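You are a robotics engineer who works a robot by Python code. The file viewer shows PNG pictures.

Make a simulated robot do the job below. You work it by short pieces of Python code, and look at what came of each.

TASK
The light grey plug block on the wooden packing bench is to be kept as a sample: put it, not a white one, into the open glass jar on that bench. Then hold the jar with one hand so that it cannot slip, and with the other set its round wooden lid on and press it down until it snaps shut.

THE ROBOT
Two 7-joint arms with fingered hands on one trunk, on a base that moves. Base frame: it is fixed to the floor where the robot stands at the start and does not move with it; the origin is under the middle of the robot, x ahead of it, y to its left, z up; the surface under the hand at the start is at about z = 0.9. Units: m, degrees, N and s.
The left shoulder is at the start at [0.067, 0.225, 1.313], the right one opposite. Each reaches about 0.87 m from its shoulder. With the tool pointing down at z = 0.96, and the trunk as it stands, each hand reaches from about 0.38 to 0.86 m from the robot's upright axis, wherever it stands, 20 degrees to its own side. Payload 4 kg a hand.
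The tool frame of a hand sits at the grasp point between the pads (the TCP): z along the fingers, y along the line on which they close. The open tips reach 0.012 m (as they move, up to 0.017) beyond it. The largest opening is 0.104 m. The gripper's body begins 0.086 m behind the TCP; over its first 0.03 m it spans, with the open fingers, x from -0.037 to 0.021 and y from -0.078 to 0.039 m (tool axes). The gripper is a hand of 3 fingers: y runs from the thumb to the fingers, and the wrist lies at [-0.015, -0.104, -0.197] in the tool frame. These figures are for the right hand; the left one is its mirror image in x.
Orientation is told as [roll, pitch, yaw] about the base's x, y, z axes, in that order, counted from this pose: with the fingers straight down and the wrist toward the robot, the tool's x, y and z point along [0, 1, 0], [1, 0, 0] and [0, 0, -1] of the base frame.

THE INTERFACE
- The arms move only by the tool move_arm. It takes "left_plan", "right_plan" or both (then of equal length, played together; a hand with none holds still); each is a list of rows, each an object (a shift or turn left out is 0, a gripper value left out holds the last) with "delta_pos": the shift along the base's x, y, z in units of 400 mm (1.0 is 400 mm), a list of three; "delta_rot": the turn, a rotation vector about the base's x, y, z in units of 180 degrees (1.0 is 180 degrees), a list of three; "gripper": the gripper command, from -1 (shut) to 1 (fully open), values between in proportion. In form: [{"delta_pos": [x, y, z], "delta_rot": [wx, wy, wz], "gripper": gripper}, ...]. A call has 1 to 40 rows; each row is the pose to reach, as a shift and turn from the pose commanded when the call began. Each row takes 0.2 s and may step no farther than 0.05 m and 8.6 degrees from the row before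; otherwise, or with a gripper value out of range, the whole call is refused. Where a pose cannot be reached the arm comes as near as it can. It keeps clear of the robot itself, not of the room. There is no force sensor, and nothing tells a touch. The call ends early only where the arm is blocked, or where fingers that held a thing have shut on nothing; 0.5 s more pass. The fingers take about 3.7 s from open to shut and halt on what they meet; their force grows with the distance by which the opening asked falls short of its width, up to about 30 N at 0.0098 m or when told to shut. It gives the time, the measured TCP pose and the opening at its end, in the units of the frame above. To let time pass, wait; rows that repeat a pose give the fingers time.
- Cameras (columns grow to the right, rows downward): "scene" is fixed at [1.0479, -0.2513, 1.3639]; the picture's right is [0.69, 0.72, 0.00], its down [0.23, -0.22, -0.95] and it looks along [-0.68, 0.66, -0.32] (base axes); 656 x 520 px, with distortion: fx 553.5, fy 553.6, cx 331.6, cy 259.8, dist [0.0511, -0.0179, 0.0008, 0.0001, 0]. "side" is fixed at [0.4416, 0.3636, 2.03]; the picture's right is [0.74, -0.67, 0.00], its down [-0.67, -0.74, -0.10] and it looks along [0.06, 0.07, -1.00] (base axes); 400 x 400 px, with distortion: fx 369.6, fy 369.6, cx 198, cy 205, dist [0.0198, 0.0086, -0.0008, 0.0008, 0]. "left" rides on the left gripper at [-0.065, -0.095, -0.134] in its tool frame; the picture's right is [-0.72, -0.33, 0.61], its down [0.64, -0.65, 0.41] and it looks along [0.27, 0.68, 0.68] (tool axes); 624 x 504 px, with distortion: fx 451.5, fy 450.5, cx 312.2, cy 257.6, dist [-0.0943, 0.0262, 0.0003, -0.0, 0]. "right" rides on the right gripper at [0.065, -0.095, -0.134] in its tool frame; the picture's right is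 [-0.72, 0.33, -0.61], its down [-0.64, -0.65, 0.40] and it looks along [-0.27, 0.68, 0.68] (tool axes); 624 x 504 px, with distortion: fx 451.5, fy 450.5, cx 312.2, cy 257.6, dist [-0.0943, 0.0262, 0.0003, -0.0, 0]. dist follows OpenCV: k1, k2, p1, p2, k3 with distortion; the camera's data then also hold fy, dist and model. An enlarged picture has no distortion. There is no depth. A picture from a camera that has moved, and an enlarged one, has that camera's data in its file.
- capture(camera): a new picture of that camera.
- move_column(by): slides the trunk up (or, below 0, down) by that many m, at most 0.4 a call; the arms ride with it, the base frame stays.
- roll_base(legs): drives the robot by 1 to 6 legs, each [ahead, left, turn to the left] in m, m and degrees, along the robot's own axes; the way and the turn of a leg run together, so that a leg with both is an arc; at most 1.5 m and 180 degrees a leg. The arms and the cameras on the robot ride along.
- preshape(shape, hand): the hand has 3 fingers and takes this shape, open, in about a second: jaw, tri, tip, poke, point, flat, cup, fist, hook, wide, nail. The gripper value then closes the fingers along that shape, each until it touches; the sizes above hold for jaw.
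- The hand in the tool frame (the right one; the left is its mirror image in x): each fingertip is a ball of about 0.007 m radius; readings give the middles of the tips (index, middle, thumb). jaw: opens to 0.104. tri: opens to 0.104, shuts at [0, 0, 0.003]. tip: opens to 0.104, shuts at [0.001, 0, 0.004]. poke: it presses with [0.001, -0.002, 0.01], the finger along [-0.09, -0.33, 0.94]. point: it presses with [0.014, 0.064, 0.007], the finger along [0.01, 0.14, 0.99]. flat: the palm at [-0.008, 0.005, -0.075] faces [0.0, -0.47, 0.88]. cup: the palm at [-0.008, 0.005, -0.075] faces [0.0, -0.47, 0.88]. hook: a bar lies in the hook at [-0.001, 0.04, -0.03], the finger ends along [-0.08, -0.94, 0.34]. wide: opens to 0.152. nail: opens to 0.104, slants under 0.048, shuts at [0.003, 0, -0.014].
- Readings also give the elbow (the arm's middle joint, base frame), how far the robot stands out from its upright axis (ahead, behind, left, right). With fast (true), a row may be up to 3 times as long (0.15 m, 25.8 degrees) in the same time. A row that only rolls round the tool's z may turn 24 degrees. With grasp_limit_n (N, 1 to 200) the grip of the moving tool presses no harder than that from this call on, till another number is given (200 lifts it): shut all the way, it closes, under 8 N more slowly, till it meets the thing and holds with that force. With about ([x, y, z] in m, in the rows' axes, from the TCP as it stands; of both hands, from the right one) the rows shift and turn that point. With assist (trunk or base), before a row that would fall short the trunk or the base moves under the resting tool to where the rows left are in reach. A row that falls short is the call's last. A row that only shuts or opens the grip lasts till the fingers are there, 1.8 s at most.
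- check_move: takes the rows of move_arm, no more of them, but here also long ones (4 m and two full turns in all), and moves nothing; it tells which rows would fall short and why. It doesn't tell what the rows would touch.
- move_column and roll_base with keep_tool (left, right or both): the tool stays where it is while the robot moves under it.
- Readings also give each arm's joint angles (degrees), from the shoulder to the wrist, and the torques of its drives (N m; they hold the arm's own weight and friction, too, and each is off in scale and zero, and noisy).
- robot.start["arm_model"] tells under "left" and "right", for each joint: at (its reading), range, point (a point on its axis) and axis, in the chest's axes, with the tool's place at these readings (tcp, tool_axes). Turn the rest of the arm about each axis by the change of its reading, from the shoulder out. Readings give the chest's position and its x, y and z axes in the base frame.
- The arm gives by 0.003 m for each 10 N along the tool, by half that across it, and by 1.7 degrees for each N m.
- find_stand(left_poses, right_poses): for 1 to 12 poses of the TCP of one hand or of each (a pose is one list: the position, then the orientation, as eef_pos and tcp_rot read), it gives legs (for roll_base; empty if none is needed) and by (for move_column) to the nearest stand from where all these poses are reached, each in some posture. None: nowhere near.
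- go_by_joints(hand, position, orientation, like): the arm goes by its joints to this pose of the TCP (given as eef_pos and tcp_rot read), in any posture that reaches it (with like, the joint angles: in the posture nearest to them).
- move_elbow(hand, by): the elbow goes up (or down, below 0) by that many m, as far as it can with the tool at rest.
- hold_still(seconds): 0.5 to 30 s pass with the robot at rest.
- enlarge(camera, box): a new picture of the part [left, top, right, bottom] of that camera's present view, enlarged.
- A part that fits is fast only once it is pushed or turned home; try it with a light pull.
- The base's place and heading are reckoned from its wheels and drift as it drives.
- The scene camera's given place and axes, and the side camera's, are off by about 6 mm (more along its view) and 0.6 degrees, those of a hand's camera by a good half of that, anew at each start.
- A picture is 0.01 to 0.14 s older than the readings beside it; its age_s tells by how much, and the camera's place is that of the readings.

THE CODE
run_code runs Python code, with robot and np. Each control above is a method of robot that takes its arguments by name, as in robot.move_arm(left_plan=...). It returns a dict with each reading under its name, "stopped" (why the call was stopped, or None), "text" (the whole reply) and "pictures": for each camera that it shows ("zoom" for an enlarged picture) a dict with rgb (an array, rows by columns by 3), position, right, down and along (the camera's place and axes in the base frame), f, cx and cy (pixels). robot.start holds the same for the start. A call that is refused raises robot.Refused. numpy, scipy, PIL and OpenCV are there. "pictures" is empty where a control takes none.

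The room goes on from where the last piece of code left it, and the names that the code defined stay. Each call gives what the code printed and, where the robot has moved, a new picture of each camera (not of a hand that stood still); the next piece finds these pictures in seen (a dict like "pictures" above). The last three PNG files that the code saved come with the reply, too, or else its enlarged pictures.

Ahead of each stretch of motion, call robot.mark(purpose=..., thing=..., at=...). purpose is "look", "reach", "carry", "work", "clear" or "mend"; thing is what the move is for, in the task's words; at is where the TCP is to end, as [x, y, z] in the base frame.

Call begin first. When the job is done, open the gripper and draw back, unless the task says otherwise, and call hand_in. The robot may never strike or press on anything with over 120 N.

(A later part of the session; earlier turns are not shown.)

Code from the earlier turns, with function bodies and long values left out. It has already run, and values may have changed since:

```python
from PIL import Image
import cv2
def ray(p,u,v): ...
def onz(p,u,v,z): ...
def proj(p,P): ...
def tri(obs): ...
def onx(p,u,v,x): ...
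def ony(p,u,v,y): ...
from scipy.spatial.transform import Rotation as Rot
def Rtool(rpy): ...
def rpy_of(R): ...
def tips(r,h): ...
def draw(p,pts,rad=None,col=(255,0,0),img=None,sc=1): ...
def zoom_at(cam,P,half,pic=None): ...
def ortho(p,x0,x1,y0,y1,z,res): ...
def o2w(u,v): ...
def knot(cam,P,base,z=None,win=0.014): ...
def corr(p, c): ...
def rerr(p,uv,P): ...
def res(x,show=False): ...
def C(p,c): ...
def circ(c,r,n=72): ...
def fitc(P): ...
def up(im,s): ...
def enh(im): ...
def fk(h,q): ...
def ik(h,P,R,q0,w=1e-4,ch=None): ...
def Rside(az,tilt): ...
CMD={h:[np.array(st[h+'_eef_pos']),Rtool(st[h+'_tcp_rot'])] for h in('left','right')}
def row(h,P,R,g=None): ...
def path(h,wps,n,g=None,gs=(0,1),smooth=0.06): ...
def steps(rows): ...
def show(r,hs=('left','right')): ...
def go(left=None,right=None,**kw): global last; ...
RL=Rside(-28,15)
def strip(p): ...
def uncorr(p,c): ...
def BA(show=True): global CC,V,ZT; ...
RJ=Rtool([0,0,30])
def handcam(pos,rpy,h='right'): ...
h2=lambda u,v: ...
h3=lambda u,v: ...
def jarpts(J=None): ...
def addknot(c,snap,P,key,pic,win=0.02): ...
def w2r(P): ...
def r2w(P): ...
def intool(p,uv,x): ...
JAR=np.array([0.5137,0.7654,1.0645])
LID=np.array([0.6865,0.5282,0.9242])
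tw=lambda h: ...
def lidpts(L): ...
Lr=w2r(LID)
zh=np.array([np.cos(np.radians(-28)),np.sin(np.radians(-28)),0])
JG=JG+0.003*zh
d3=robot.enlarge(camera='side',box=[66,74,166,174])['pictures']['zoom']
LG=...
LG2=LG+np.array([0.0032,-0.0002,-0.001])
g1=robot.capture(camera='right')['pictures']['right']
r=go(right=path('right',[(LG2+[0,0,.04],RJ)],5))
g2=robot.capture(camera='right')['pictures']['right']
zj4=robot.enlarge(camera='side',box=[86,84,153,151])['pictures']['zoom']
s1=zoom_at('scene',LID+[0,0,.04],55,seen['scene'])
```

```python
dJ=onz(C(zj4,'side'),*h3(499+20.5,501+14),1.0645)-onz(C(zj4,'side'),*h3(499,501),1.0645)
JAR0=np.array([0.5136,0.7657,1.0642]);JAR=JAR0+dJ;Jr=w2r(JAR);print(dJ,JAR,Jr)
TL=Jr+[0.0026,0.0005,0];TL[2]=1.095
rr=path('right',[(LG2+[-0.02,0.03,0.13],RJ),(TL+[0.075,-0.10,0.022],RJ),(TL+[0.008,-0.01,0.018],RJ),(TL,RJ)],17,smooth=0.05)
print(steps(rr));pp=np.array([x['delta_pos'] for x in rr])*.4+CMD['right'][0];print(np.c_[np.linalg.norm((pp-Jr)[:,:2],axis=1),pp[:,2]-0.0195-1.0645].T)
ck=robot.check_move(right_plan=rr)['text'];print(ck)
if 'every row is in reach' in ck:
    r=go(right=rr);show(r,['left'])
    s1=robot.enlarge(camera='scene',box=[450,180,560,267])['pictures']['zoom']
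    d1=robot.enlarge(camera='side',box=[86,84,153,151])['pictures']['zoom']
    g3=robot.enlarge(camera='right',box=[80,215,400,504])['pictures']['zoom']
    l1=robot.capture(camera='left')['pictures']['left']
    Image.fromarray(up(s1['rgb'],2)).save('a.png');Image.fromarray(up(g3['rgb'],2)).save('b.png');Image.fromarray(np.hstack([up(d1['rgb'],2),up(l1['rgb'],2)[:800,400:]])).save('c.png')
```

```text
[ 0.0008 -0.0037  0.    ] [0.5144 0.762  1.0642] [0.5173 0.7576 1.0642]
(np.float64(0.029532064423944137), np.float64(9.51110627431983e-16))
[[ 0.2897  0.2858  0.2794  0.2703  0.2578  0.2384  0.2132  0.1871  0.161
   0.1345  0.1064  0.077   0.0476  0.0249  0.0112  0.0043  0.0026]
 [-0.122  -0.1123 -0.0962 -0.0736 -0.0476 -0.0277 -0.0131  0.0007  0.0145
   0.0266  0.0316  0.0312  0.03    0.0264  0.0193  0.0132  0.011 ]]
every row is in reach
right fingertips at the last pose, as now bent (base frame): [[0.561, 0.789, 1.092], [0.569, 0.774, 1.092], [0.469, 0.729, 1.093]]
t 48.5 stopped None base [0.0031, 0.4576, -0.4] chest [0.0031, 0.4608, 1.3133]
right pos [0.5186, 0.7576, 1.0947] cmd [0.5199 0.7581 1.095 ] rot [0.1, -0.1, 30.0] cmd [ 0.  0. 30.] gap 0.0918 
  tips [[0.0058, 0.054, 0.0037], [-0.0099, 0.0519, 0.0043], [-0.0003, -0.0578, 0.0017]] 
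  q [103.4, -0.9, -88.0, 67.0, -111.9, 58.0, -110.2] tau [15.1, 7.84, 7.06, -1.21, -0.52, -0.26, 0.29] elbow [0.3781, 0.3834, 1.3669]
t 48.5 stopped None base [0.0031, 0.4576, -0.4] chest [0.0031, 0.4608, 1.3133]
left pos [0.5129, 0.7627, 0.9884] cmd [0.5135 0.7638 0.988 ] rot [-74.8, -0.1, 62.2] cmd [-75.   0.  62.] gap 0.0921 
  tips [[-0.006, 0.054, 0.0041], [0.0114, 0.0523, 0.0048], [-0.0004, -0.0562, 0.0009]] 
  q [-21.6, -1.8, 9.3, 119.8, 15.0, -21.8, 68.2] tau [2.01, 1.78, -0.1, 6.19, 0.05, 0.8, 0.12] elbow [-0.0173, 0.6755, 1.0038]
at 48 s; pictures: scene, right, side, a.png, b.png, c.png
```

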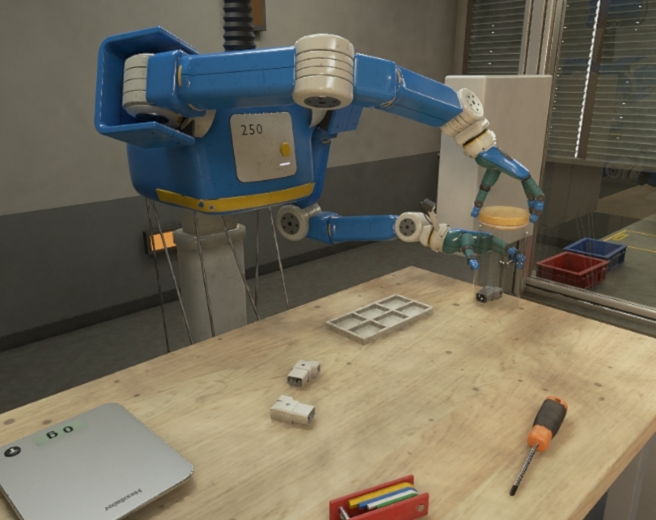

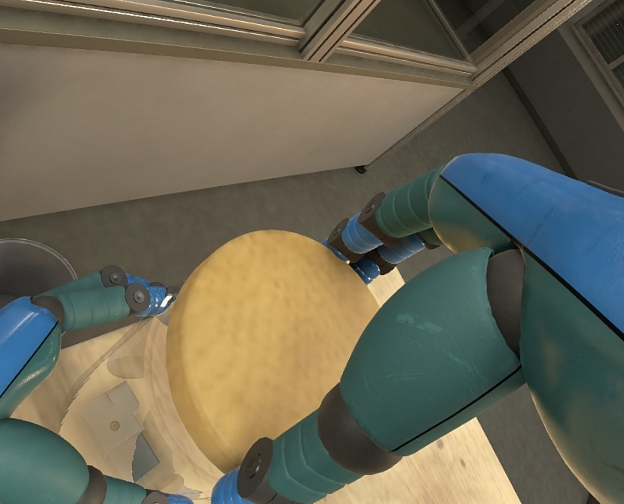

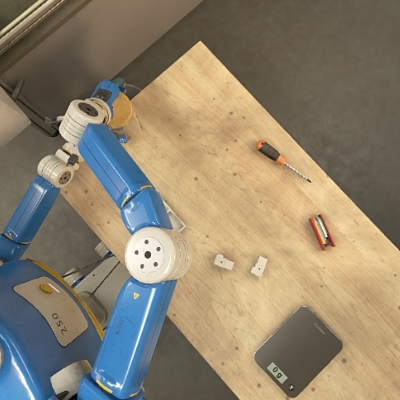

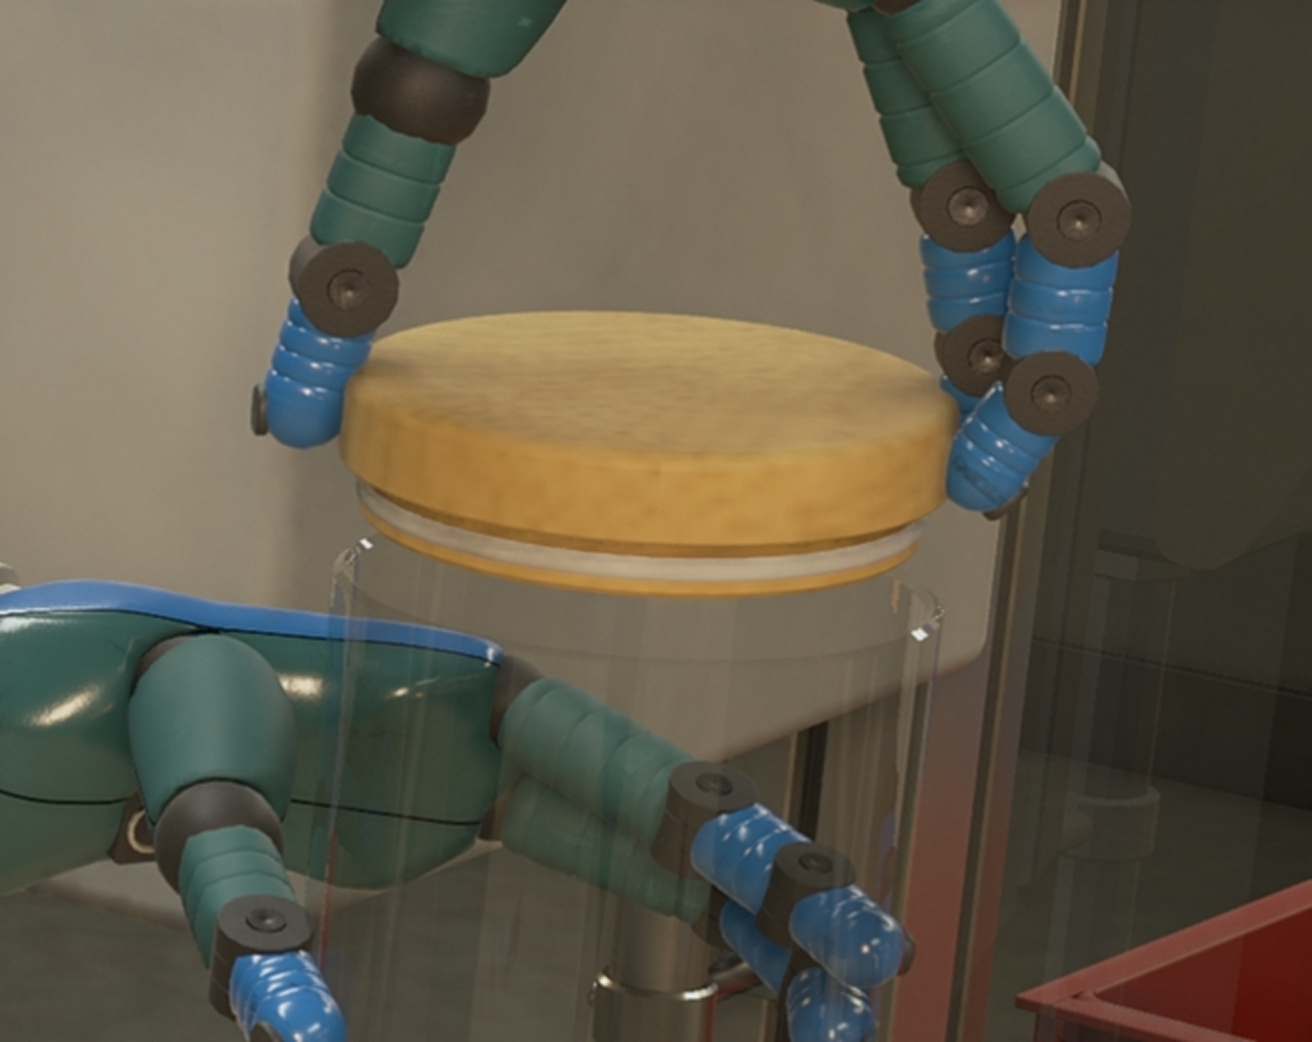

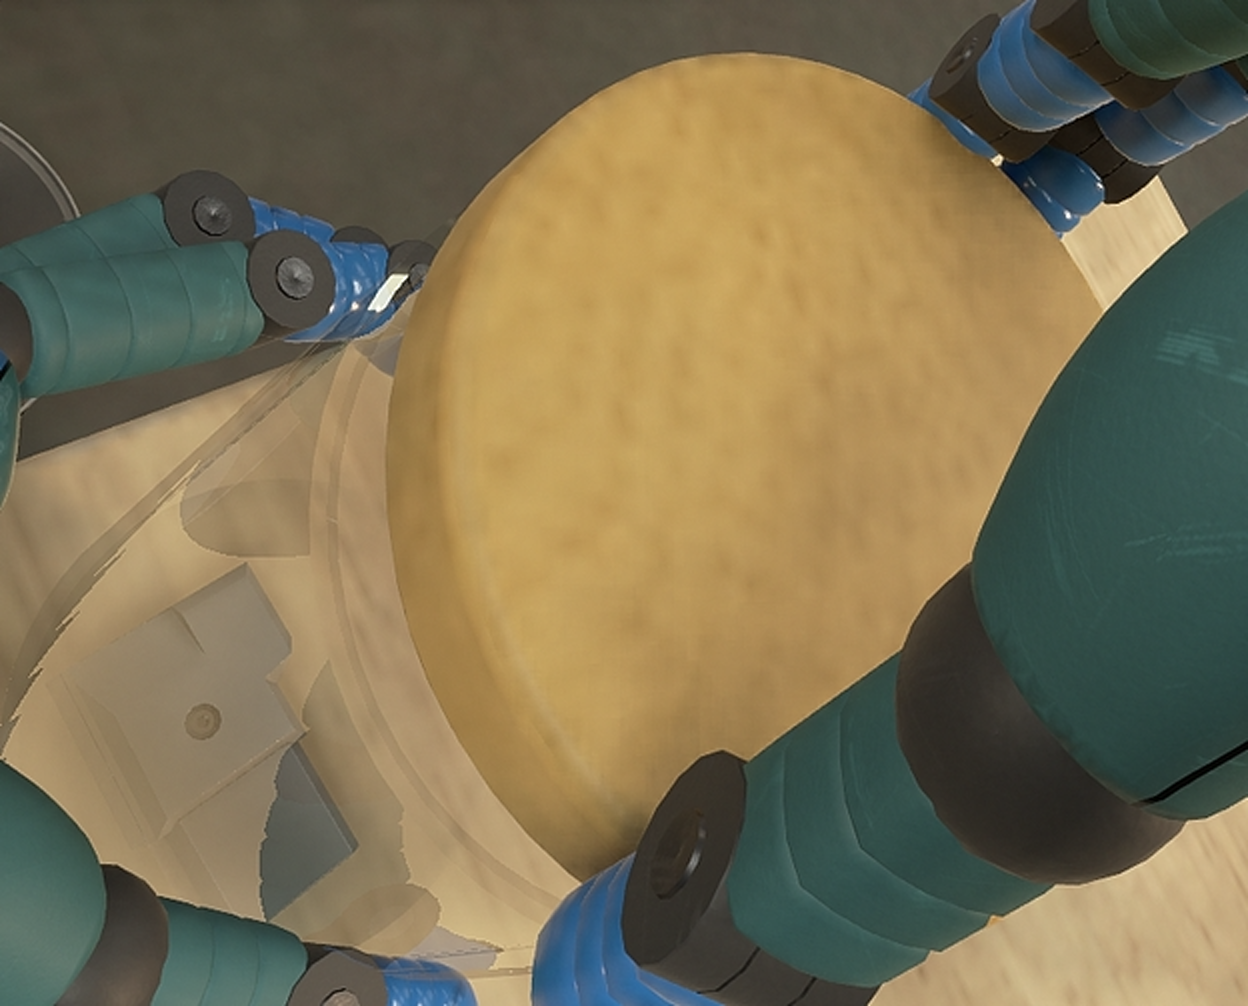

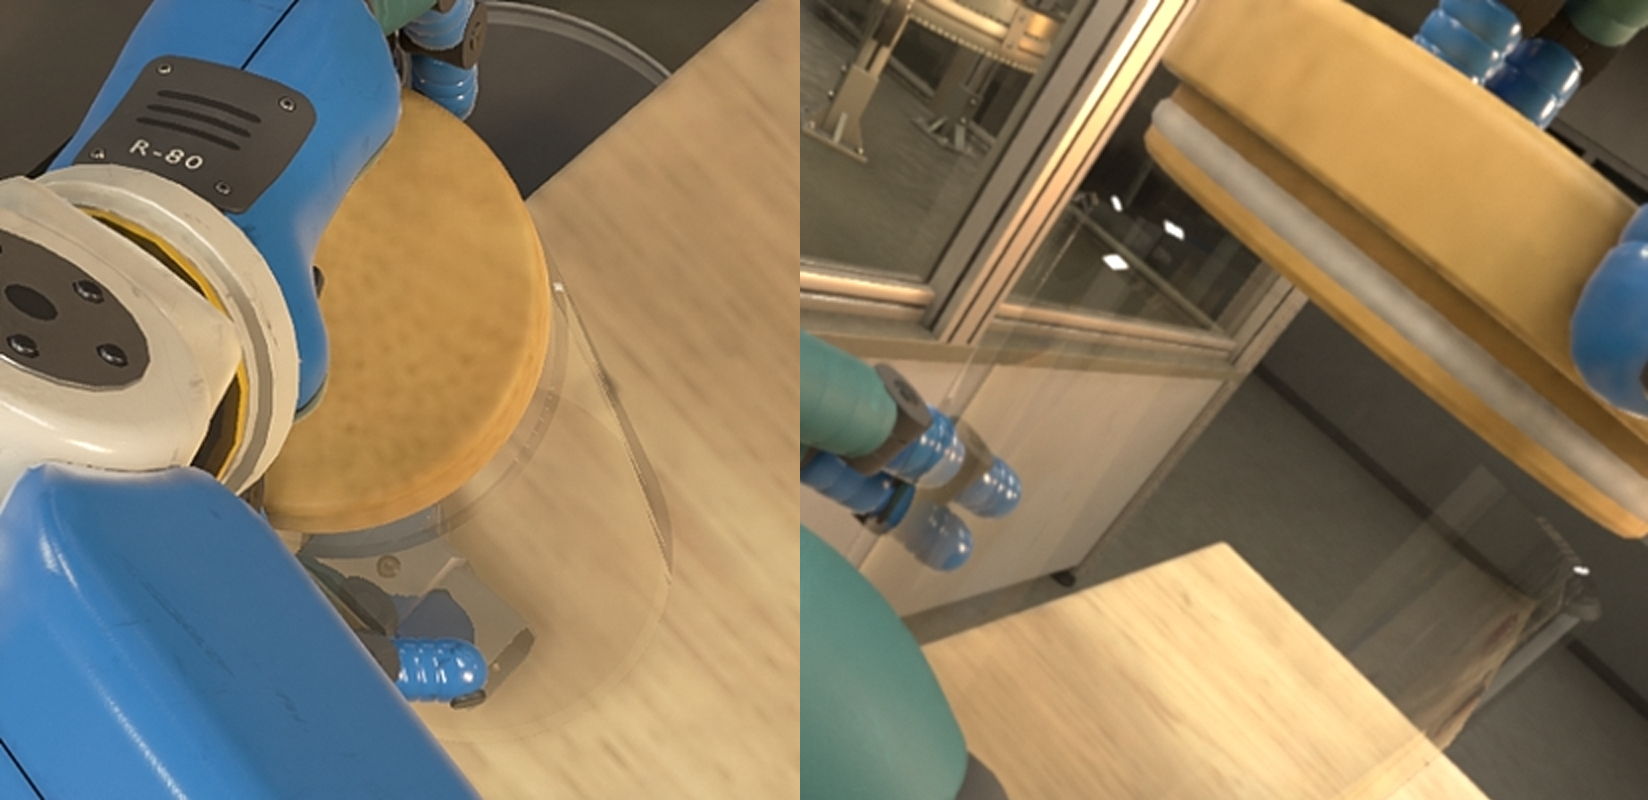

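```python
def elev(p,Cc,hw=0.065,z0=1.03,z1=1.115,res=0.0001):
    d=np.array(Cc)[:2]-p['position'][:2];D=np.linalg.norm(d);d/=D;e=np.array([d[1],-d[0],0])
    s=np.arange(-hw,hw,res);z=np.arange(z1,z0,-res);Z,S_=np.meshgrid(z,s,indexing='ij')
    P=np.stack([Cc[0]+S_*e[0],Cc[1]+S_*e[1],Z],-1).reshape(-1,3)
    uv=proj(p,P).astype(np.float32).reshape(len(z),len(s),2)
    im=cv2.remap(p['rgb'],uv[...,0],uv[...,1],cv2.INTER_CUBIC)
    w=0.05*D/np.sqrt(D*D-0.0025)
    for x in(-w,w): im[::6,int(round((x+hw)/res))]=(255,0,0)
    print('e',e,'D',D);return im
Image.fromarray(elev(C(s1,'scene'),JAR)).save('a.png')
l2=robot.enlarge(camera='left',box=[230,0,624,340])['pictures']['zoom']
Image.fromarray(enh(elev(C(l2,'left'),Jr))).save('b.png')
print('lid side',fitc([onz(C(d1,'side'),*h2(u,v),1.0865) for u,v in [(551,315),(535,400),(480,472),(410,514),(330,532),(280,530)]]))
Image.fromarray(draw(C(d1,'side'),np.vstack([circ(JAR,.05),circ([JAR[0],JAR[1],1.0865],.05),circ([JAR[0],JAR[1],1.098],.0497)]),sc=3)).save('c.png')
```

```text
e [0.8831 0.4692 0.    ] D 1.1508335742775349
e [ 0.1902 -0.9817  0.    ] D 0.14823865444065798
lid side (array([0.514 , 0.7607]), np.float64(0.04927754761591621), np.float64(0.00048659737049289165))
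at 48 s; pictures: a.png, b.png, c.png
```

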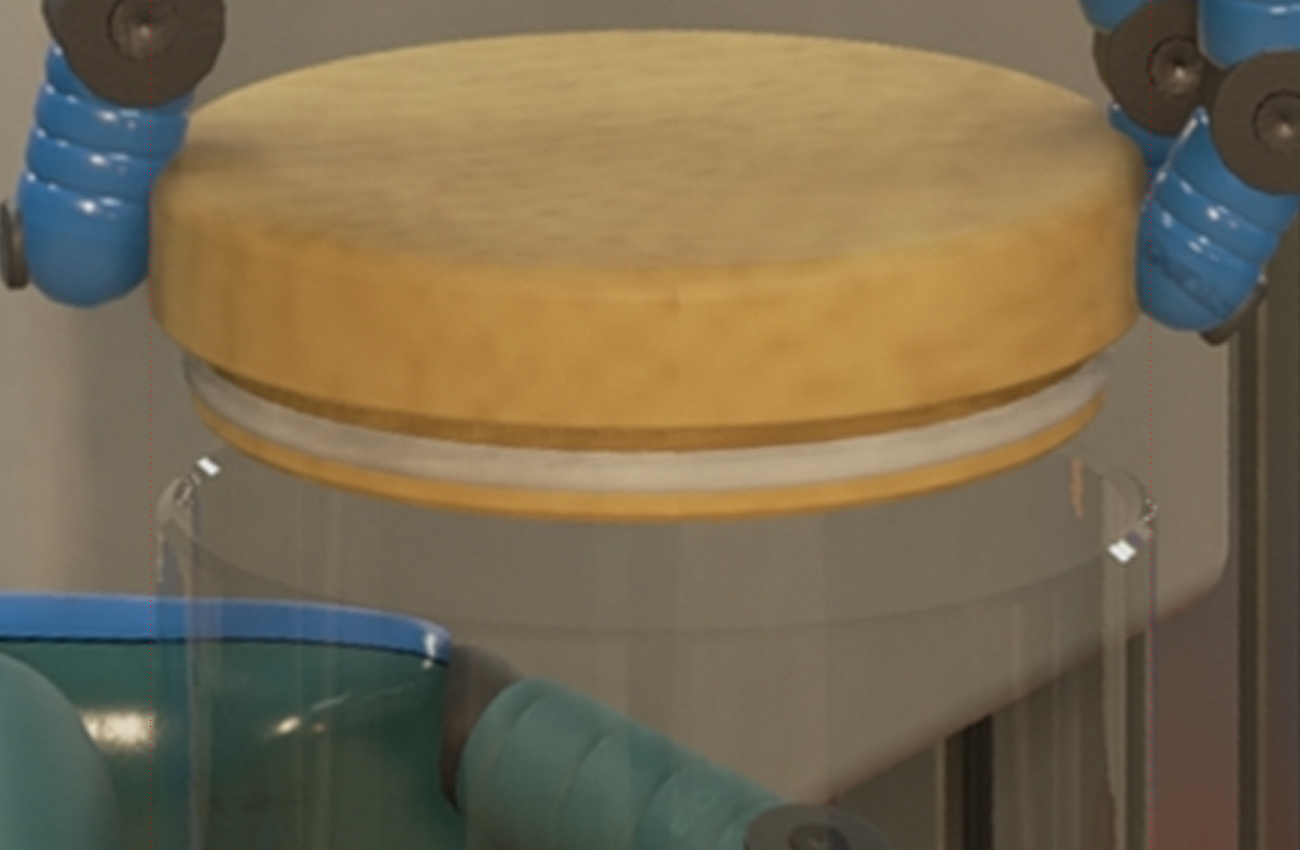

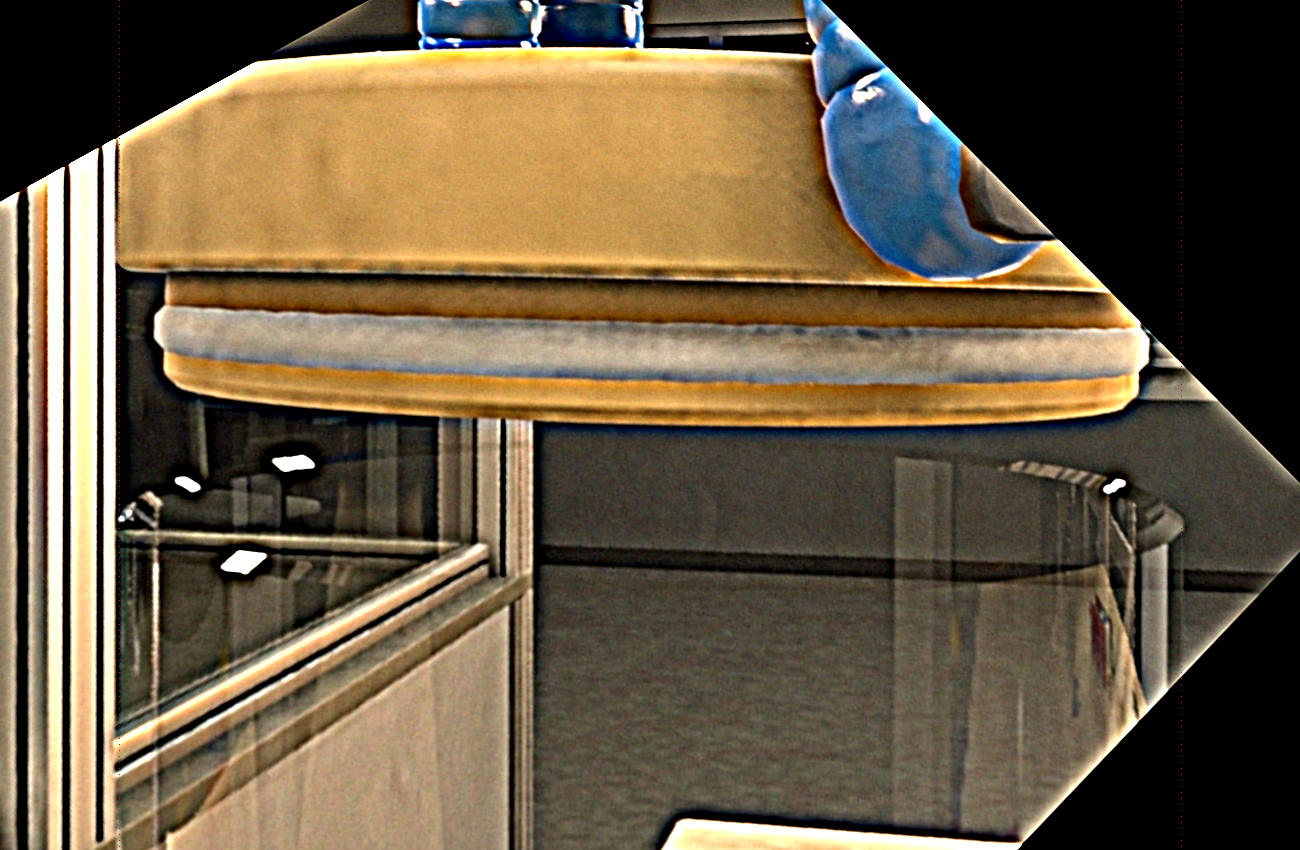

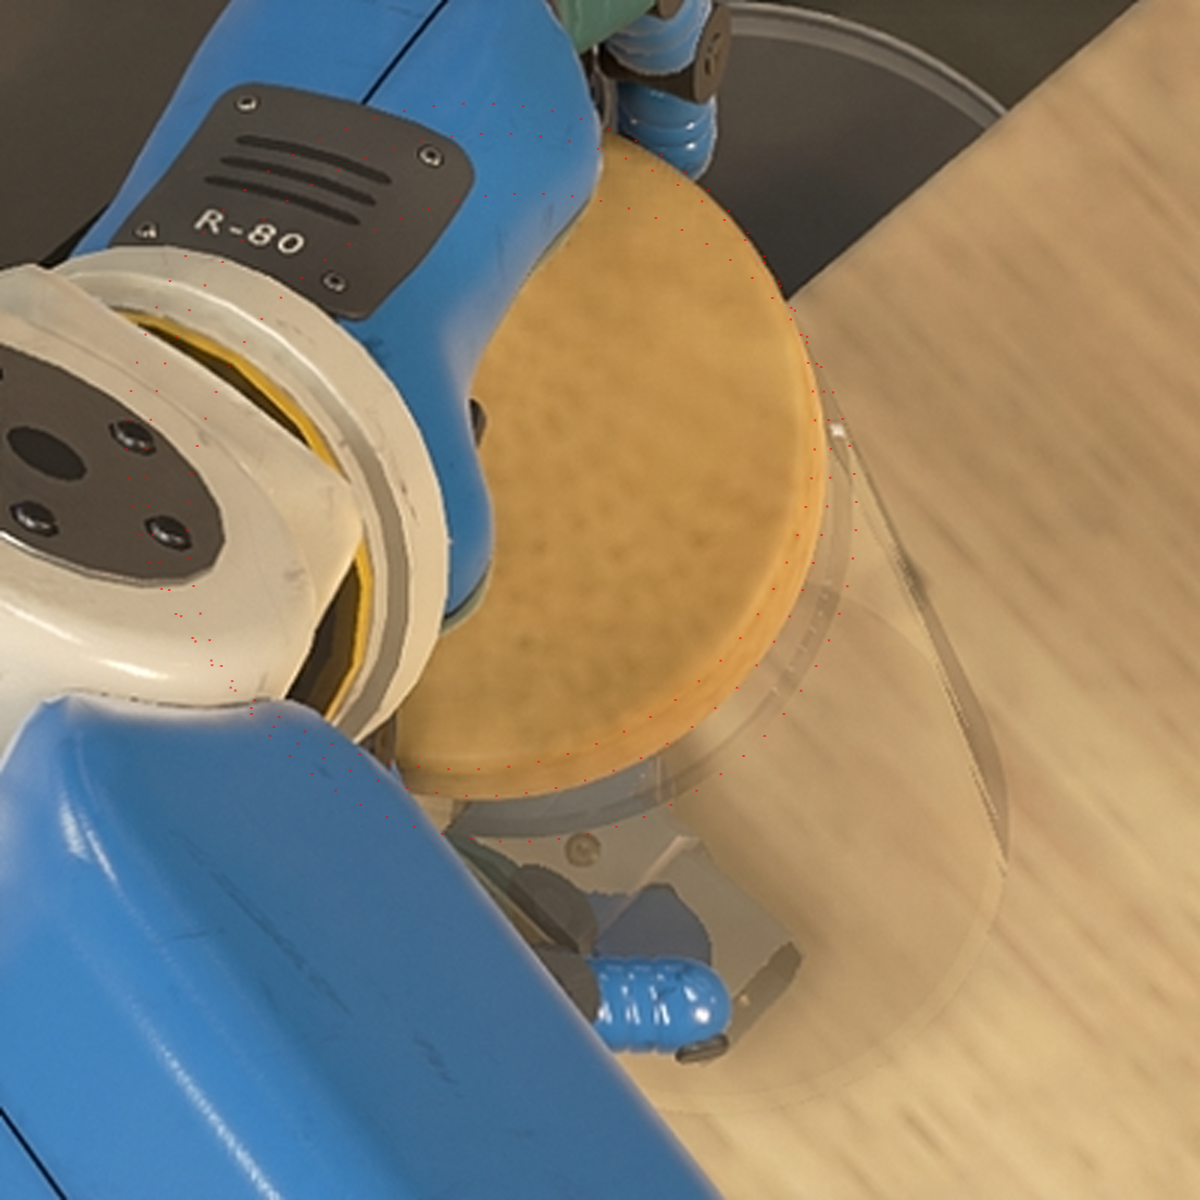

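```python
RJ2=Rot.from_rotvec(np.radians(-0.9)*RJ[:,1]).as_matrix()@RJ
TS=TL+[0.0009,0.0004,-0.019]
robot.mark(purpose='carry',thing='round wooden lid',at=TS.tolist())
rr=[row('right',TS+[0,0,dz],RJ2) for dz in (0.016,0.012,0.008,0.005,0.002,0)]
r=go(right=rr);show(r,['left'])
def views():
    global s1,l2
    s1=robot.enlarge(camera='scene',box=[450,180,560,267])['pictures']['zoom']
    l2=robot.enlarge(camera='left',box=[230,0,624,360])['pictures']['zoom']
    Image.fromarray(elev(C(s1,'scene'),JAR)).save('a.png');Image.fromarray(elev(C(l2,'left'),Jr)).save('b.png')
views()
```

```text
t 49.9 stopped None base [0.0031, 0.4576, -0.4] chest [0.0032, 0.461, 1.3133]
right pos [0.5185, 0.7589, 1.0763] cmd [0.5208 0.7585 1.076 ] rot [-0.6, -0.1, 30.0] cmd [-0.9  0.  30. ] gap 0.0918 
  tips [[0.0058, 0.054, 0.0037], [-0.0099, 0.0519, 0.0043], [-0.0003, -0.0578, 0.0017]] 
  q [102.2, -2.2, -89.5, 65.7, -113.2, 57.0, -109.5] tau [14.9, 6.69, 6.58, -1.68, -0.46, -0.39, 0.18] elbow [0.38, 0.3873, 1.3585]
t 49.9 stopped None base [0.0031, 0.4576, -0.4] chest [0.0032, 0.461, 1.3133]
left pos [0.5129, 0.7628, 0.9883] cmd [0.5135 0.7638 0.988 ] rot [-74.8, -0.2, 62.2] cmd [-75.   0.  62.] gap 0.0921 
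  tips [[-0.006, 0.054, 0.0041], [0.0114, 0.0523, 0.0048], [-0.0004, -0.0562, 0.0009]] 
  q [-21.6, -1.7, 9.2, 119.8, 15.0, -21.7, 68.2] tau [2.45, 1.35, 0.01, 6.37, 0.06, 0.69, 0.14] elbow [-0.0173, 0.6755, 1.0038]
e [0.8831 0.4692 0.    ] D 1.1508335742775349
e [ 0.1901 -0.9818  0.    ] D 0.14833764484716133
at 50 s; pictures: scene, right, side, a.png, b.png
```

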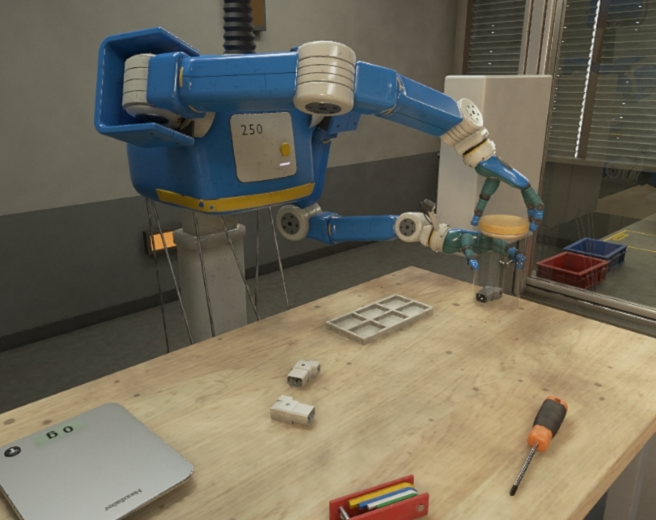

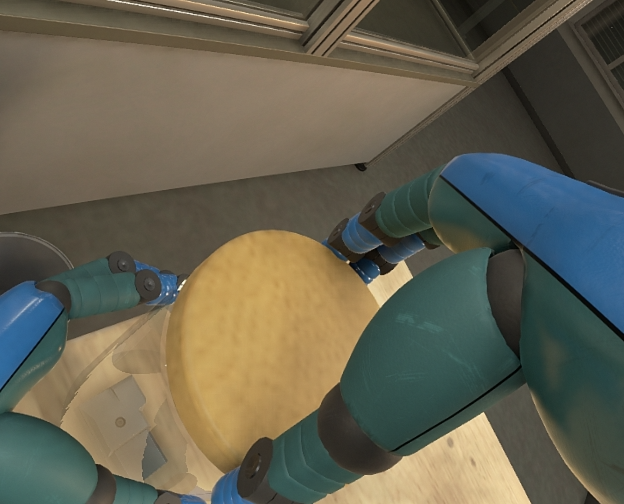

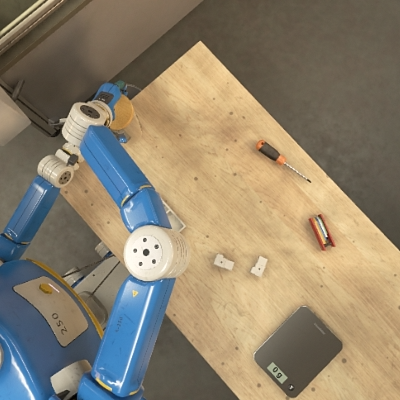

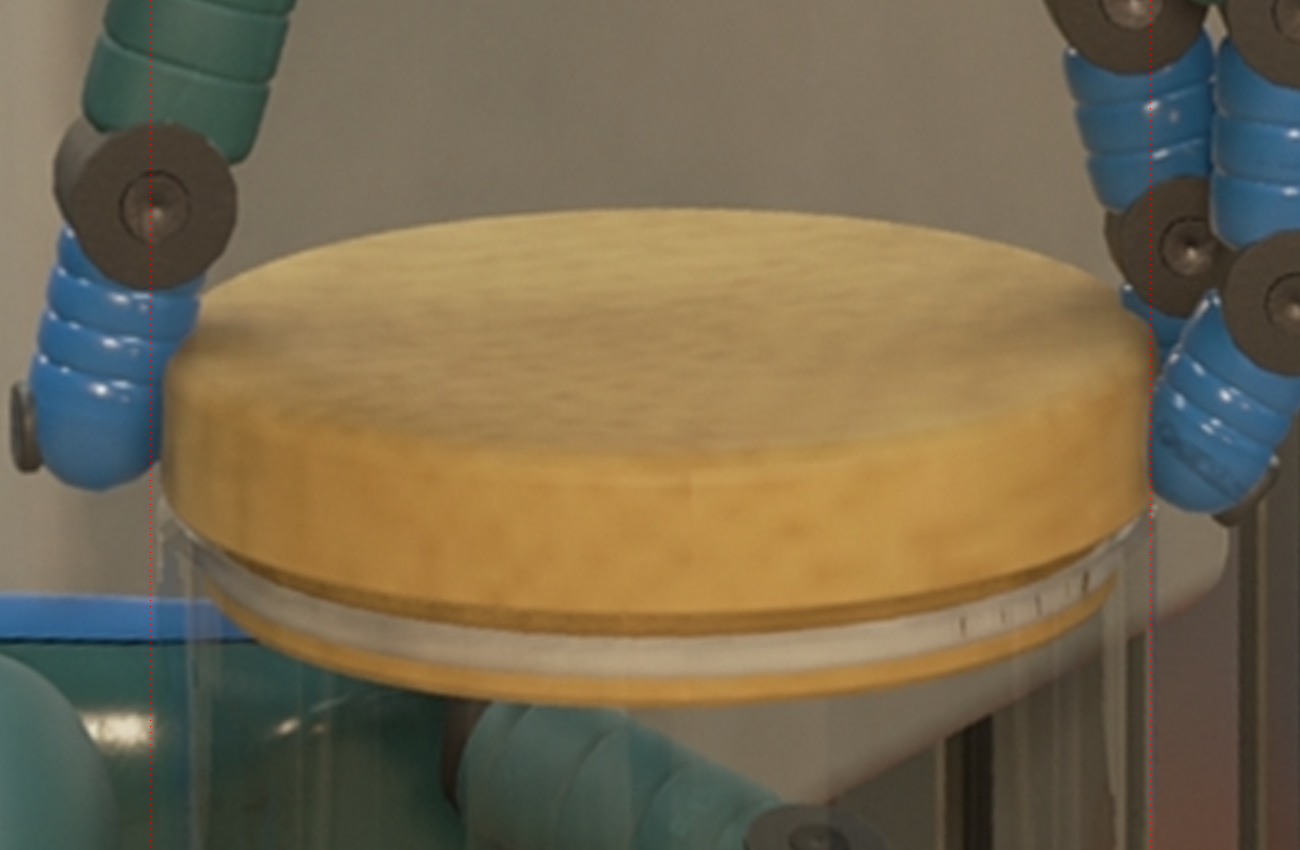

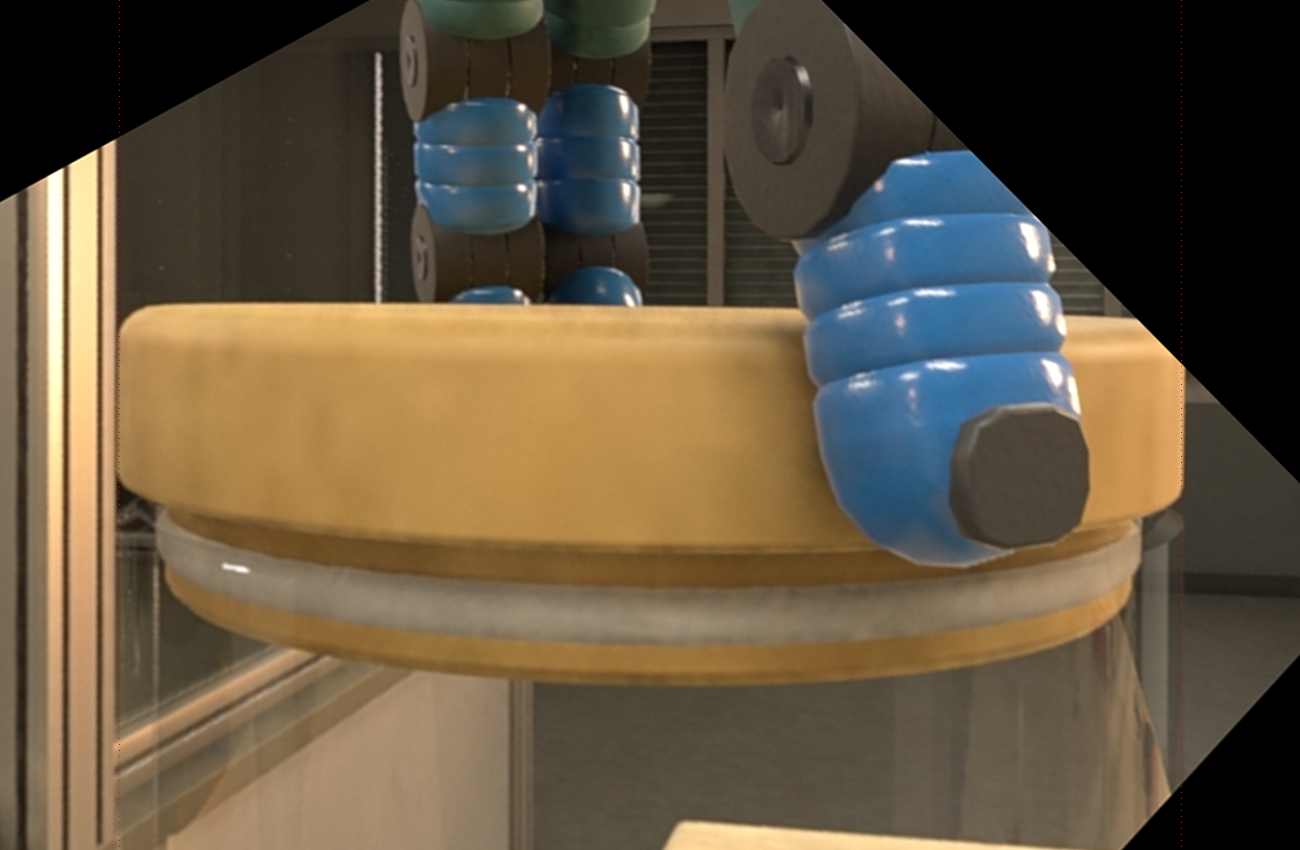

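```python
robot.mark(purpose='work',thing='round wooden lid',at=(TS-[0,0,.004]).tolist())
r=go(right=[row('right',TS-[0,0,dz],RJ2) for dz in (0.002,0.004,0.006)],grasp_limit_n=20);show(r,['left'])
views()
```

```text
t 50.7 stopped None base [0.0031, 0.4576, -0.4] chest [0.0021, 0.4609, 1.3115]
right pos [0.5203, 0.7582, 1.0754] cmd [0.5208 0.7585 1.07  ] rot [-0.5, -0.2, 30.0] cmd [-0.9  0.  30. ] gap 0.0919 
  tips [[0.0057, 0.0523, 0.0039], [-0.011, 0.0505, 0.0037], [0.0001, -0.0573, 0.0021]] 
  q [101.9, -2.4, -89.7, 65.5, -113.5, 56.8, -109.4] tau [11.05, 5.73, 3.95, -0.43, 0.06, -0.06, 0.16] elbow [0.3789, 0.3879, 1.3551]
t 50.7 stopped None base [0.0031, 0.4576, -0.4] chest [0.0021, 0.4609, 1.3115]
left pos [0.5128, 0.7627, 0.9883] cmd [0.5135 0.7638 0.988 ] rot [-74.8, -0.2, 62.2] cmd [-75.   0.  62.] gap 0.0921 
  tips [[-0.006, 0.054, 0.0041], [0.0114, 0.0523, 0.0048], [0.0003, -0.0561, 0.0029]] 
  q [-21.5, -1.7, 9.2, 119.7, 15.0, -21.6, 68.2] tau [3.18, 1.64, -0.46, 6.73, 0.2, 0.86, 0.19] elbow [-0.0191, 0.6762, 1.0062]
e [0.8831 0.4692 0.    ] D 1.1508335742775349
e [ 0.1906 -0.9817  0.    ] D 0.1484550559658422
at 51 s; pictures: scene, side, a.png, b.png
```

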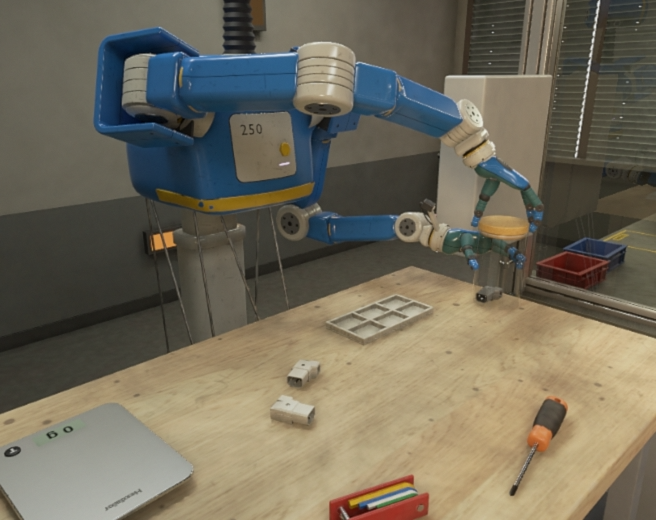

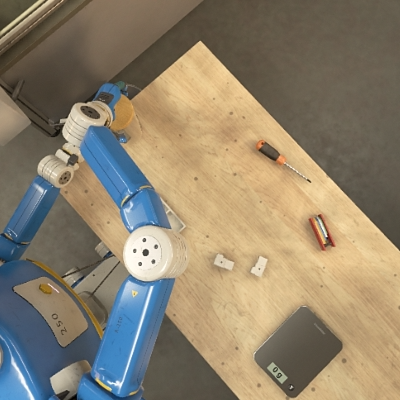

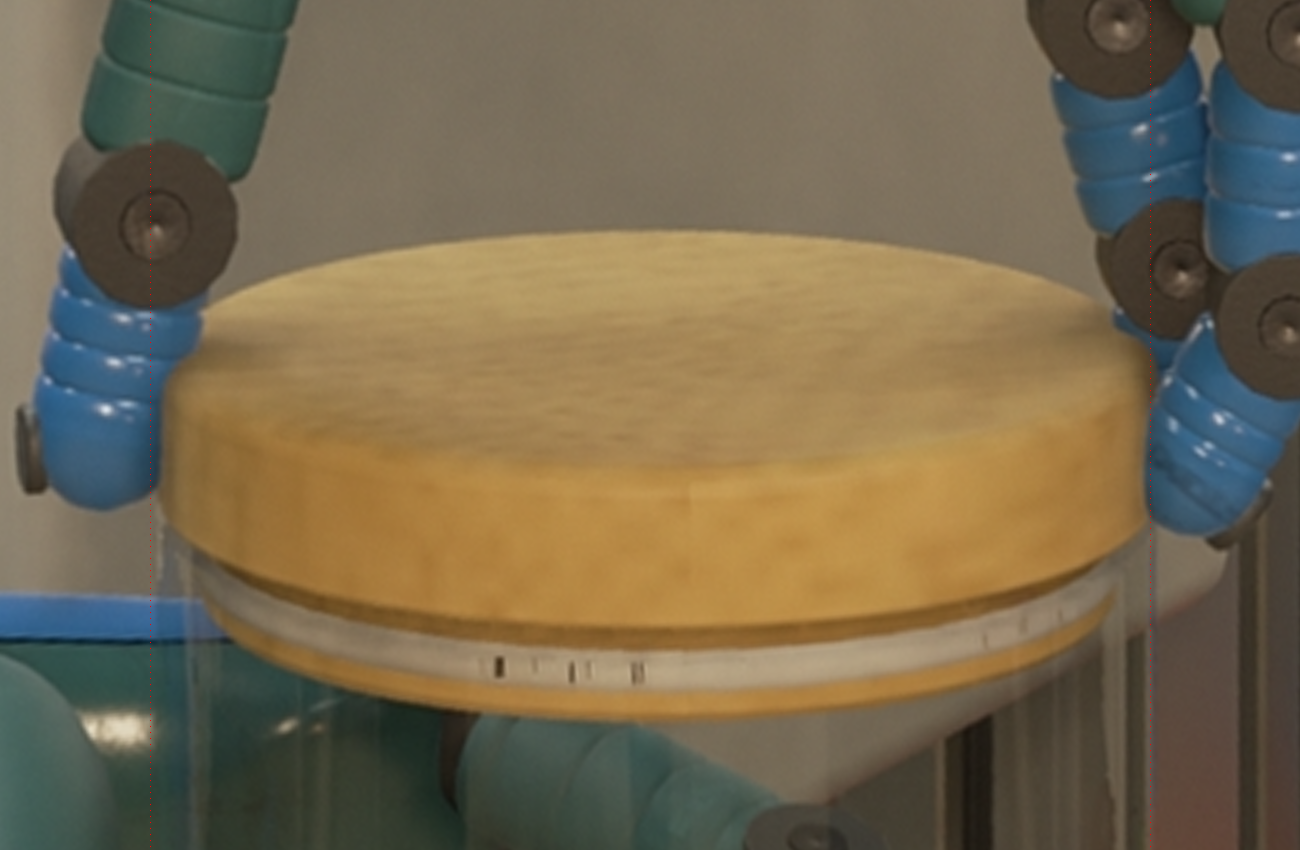

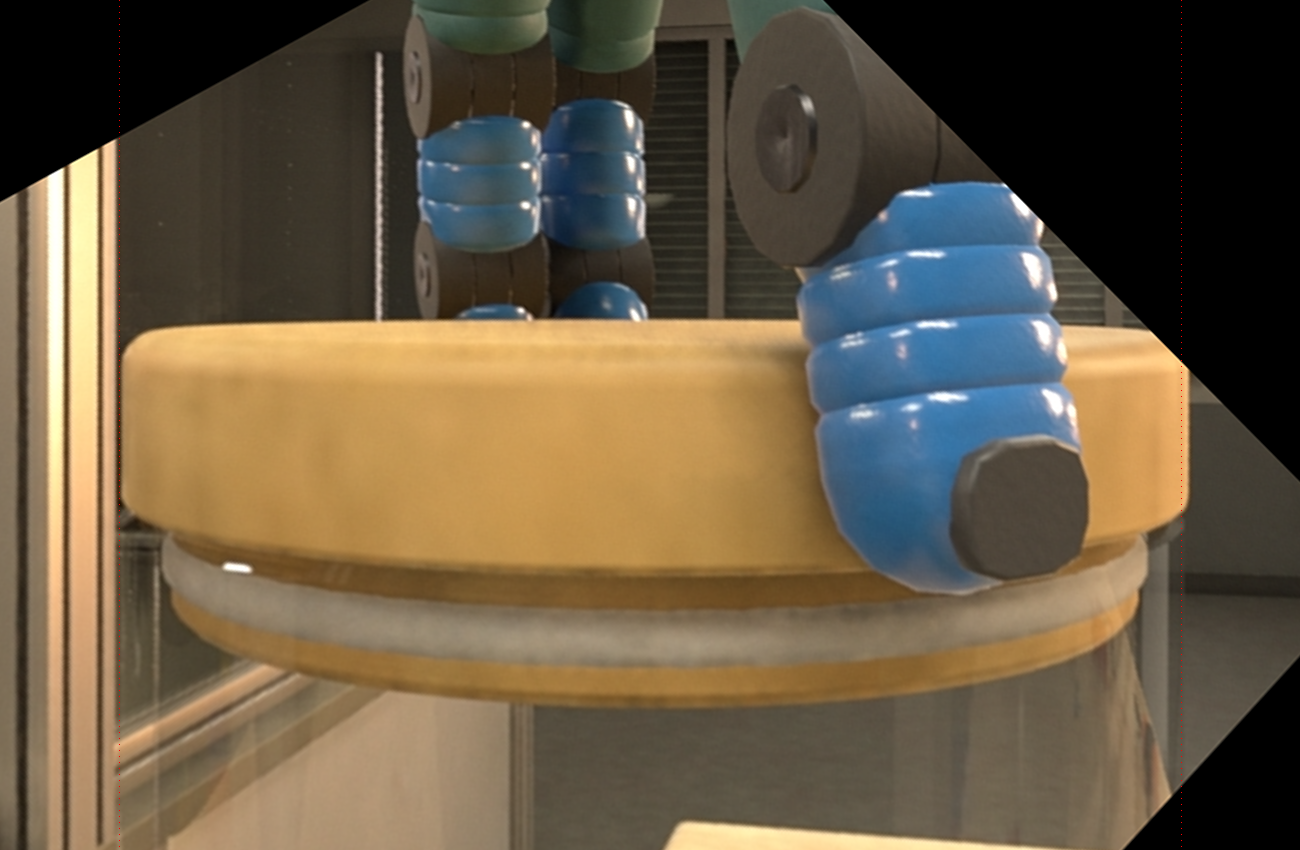

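```python
EA=elev(C(s1,'scene'),JAR);la=l2
r=go(right=[row('right',TS-[0,0,dz],RJ2) for dz in (0.008,0.010,0.012,0.013)],grasp_limit_n=28);show(r,['left'])
views()
EB=elev(C(s1,'scene'),JAR)
Image.fromarray(np.hstack([EA[:,:650],EB[:,650:]])).save('c.png')
```

```text
e [0.8831 0.4692 0.    ] D 1.1508335742775349
t 51.8 stopped None base [0.0031, 0.4576, -0.4] chest [0.0026, 0.4602, 1.3131]
right pos [0.5185, 0.7581, 1.0731] cmd [0.5208 0.7585 1.063 ] rot [-0.5, -0.3, 30.0] cmd [-0.9  0.  30. ] gap 0.0916 
  tips [[0.0057, 0.0523, 0.0039], [-0.011, 0.0505, 0.0037], [0.0001, -0.0573, 0.0021]] 
  q [100.7, -2.8, -88.9, 65.0, -114.7, 57.3, -109.8] tau [6.92, 2.31, 1.24, 0.74, 0.75, 0.38, 0.0] elbow [0.3766, 0.3886, 1.3475]
t 51.8 stopped None base [0.0031, 0.4576, -0.4] chest [0.0026, 0.4602, 1.3131]
left pos [0.5125, 0.7624, 0.9884] cmd [0.5135 0.7638 0.988 ] rot [-74.9, -0.2, 62.2] cmd [-75.   0.  62.] gap 0.0921 
  tips [[-0.006, 0.054, 0.0041], [0.0114, 0.0523, 0.0048], [0.0003, -0.0561, 0.0029]] 
  q [-21.4, -1.6, 9.2, 119.2, 15.1, -21.2, 68.1] tau [2.97, 1.52, -0.68, 7.44, 0.31, 0.96, 0.15] elbow [-0.021, 0.6773, 1.0075]
e [0.8831 0.4692 0.    ] D 1.1508335742775349
e [ 0.1959 -0.9806  0.    ] D 0.1485105403173967
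e [0.8831 0.4692 0.    ] D 1.1508335742775349
at 52 s; pictures: scene, side, a.png, b.png, c.png
```

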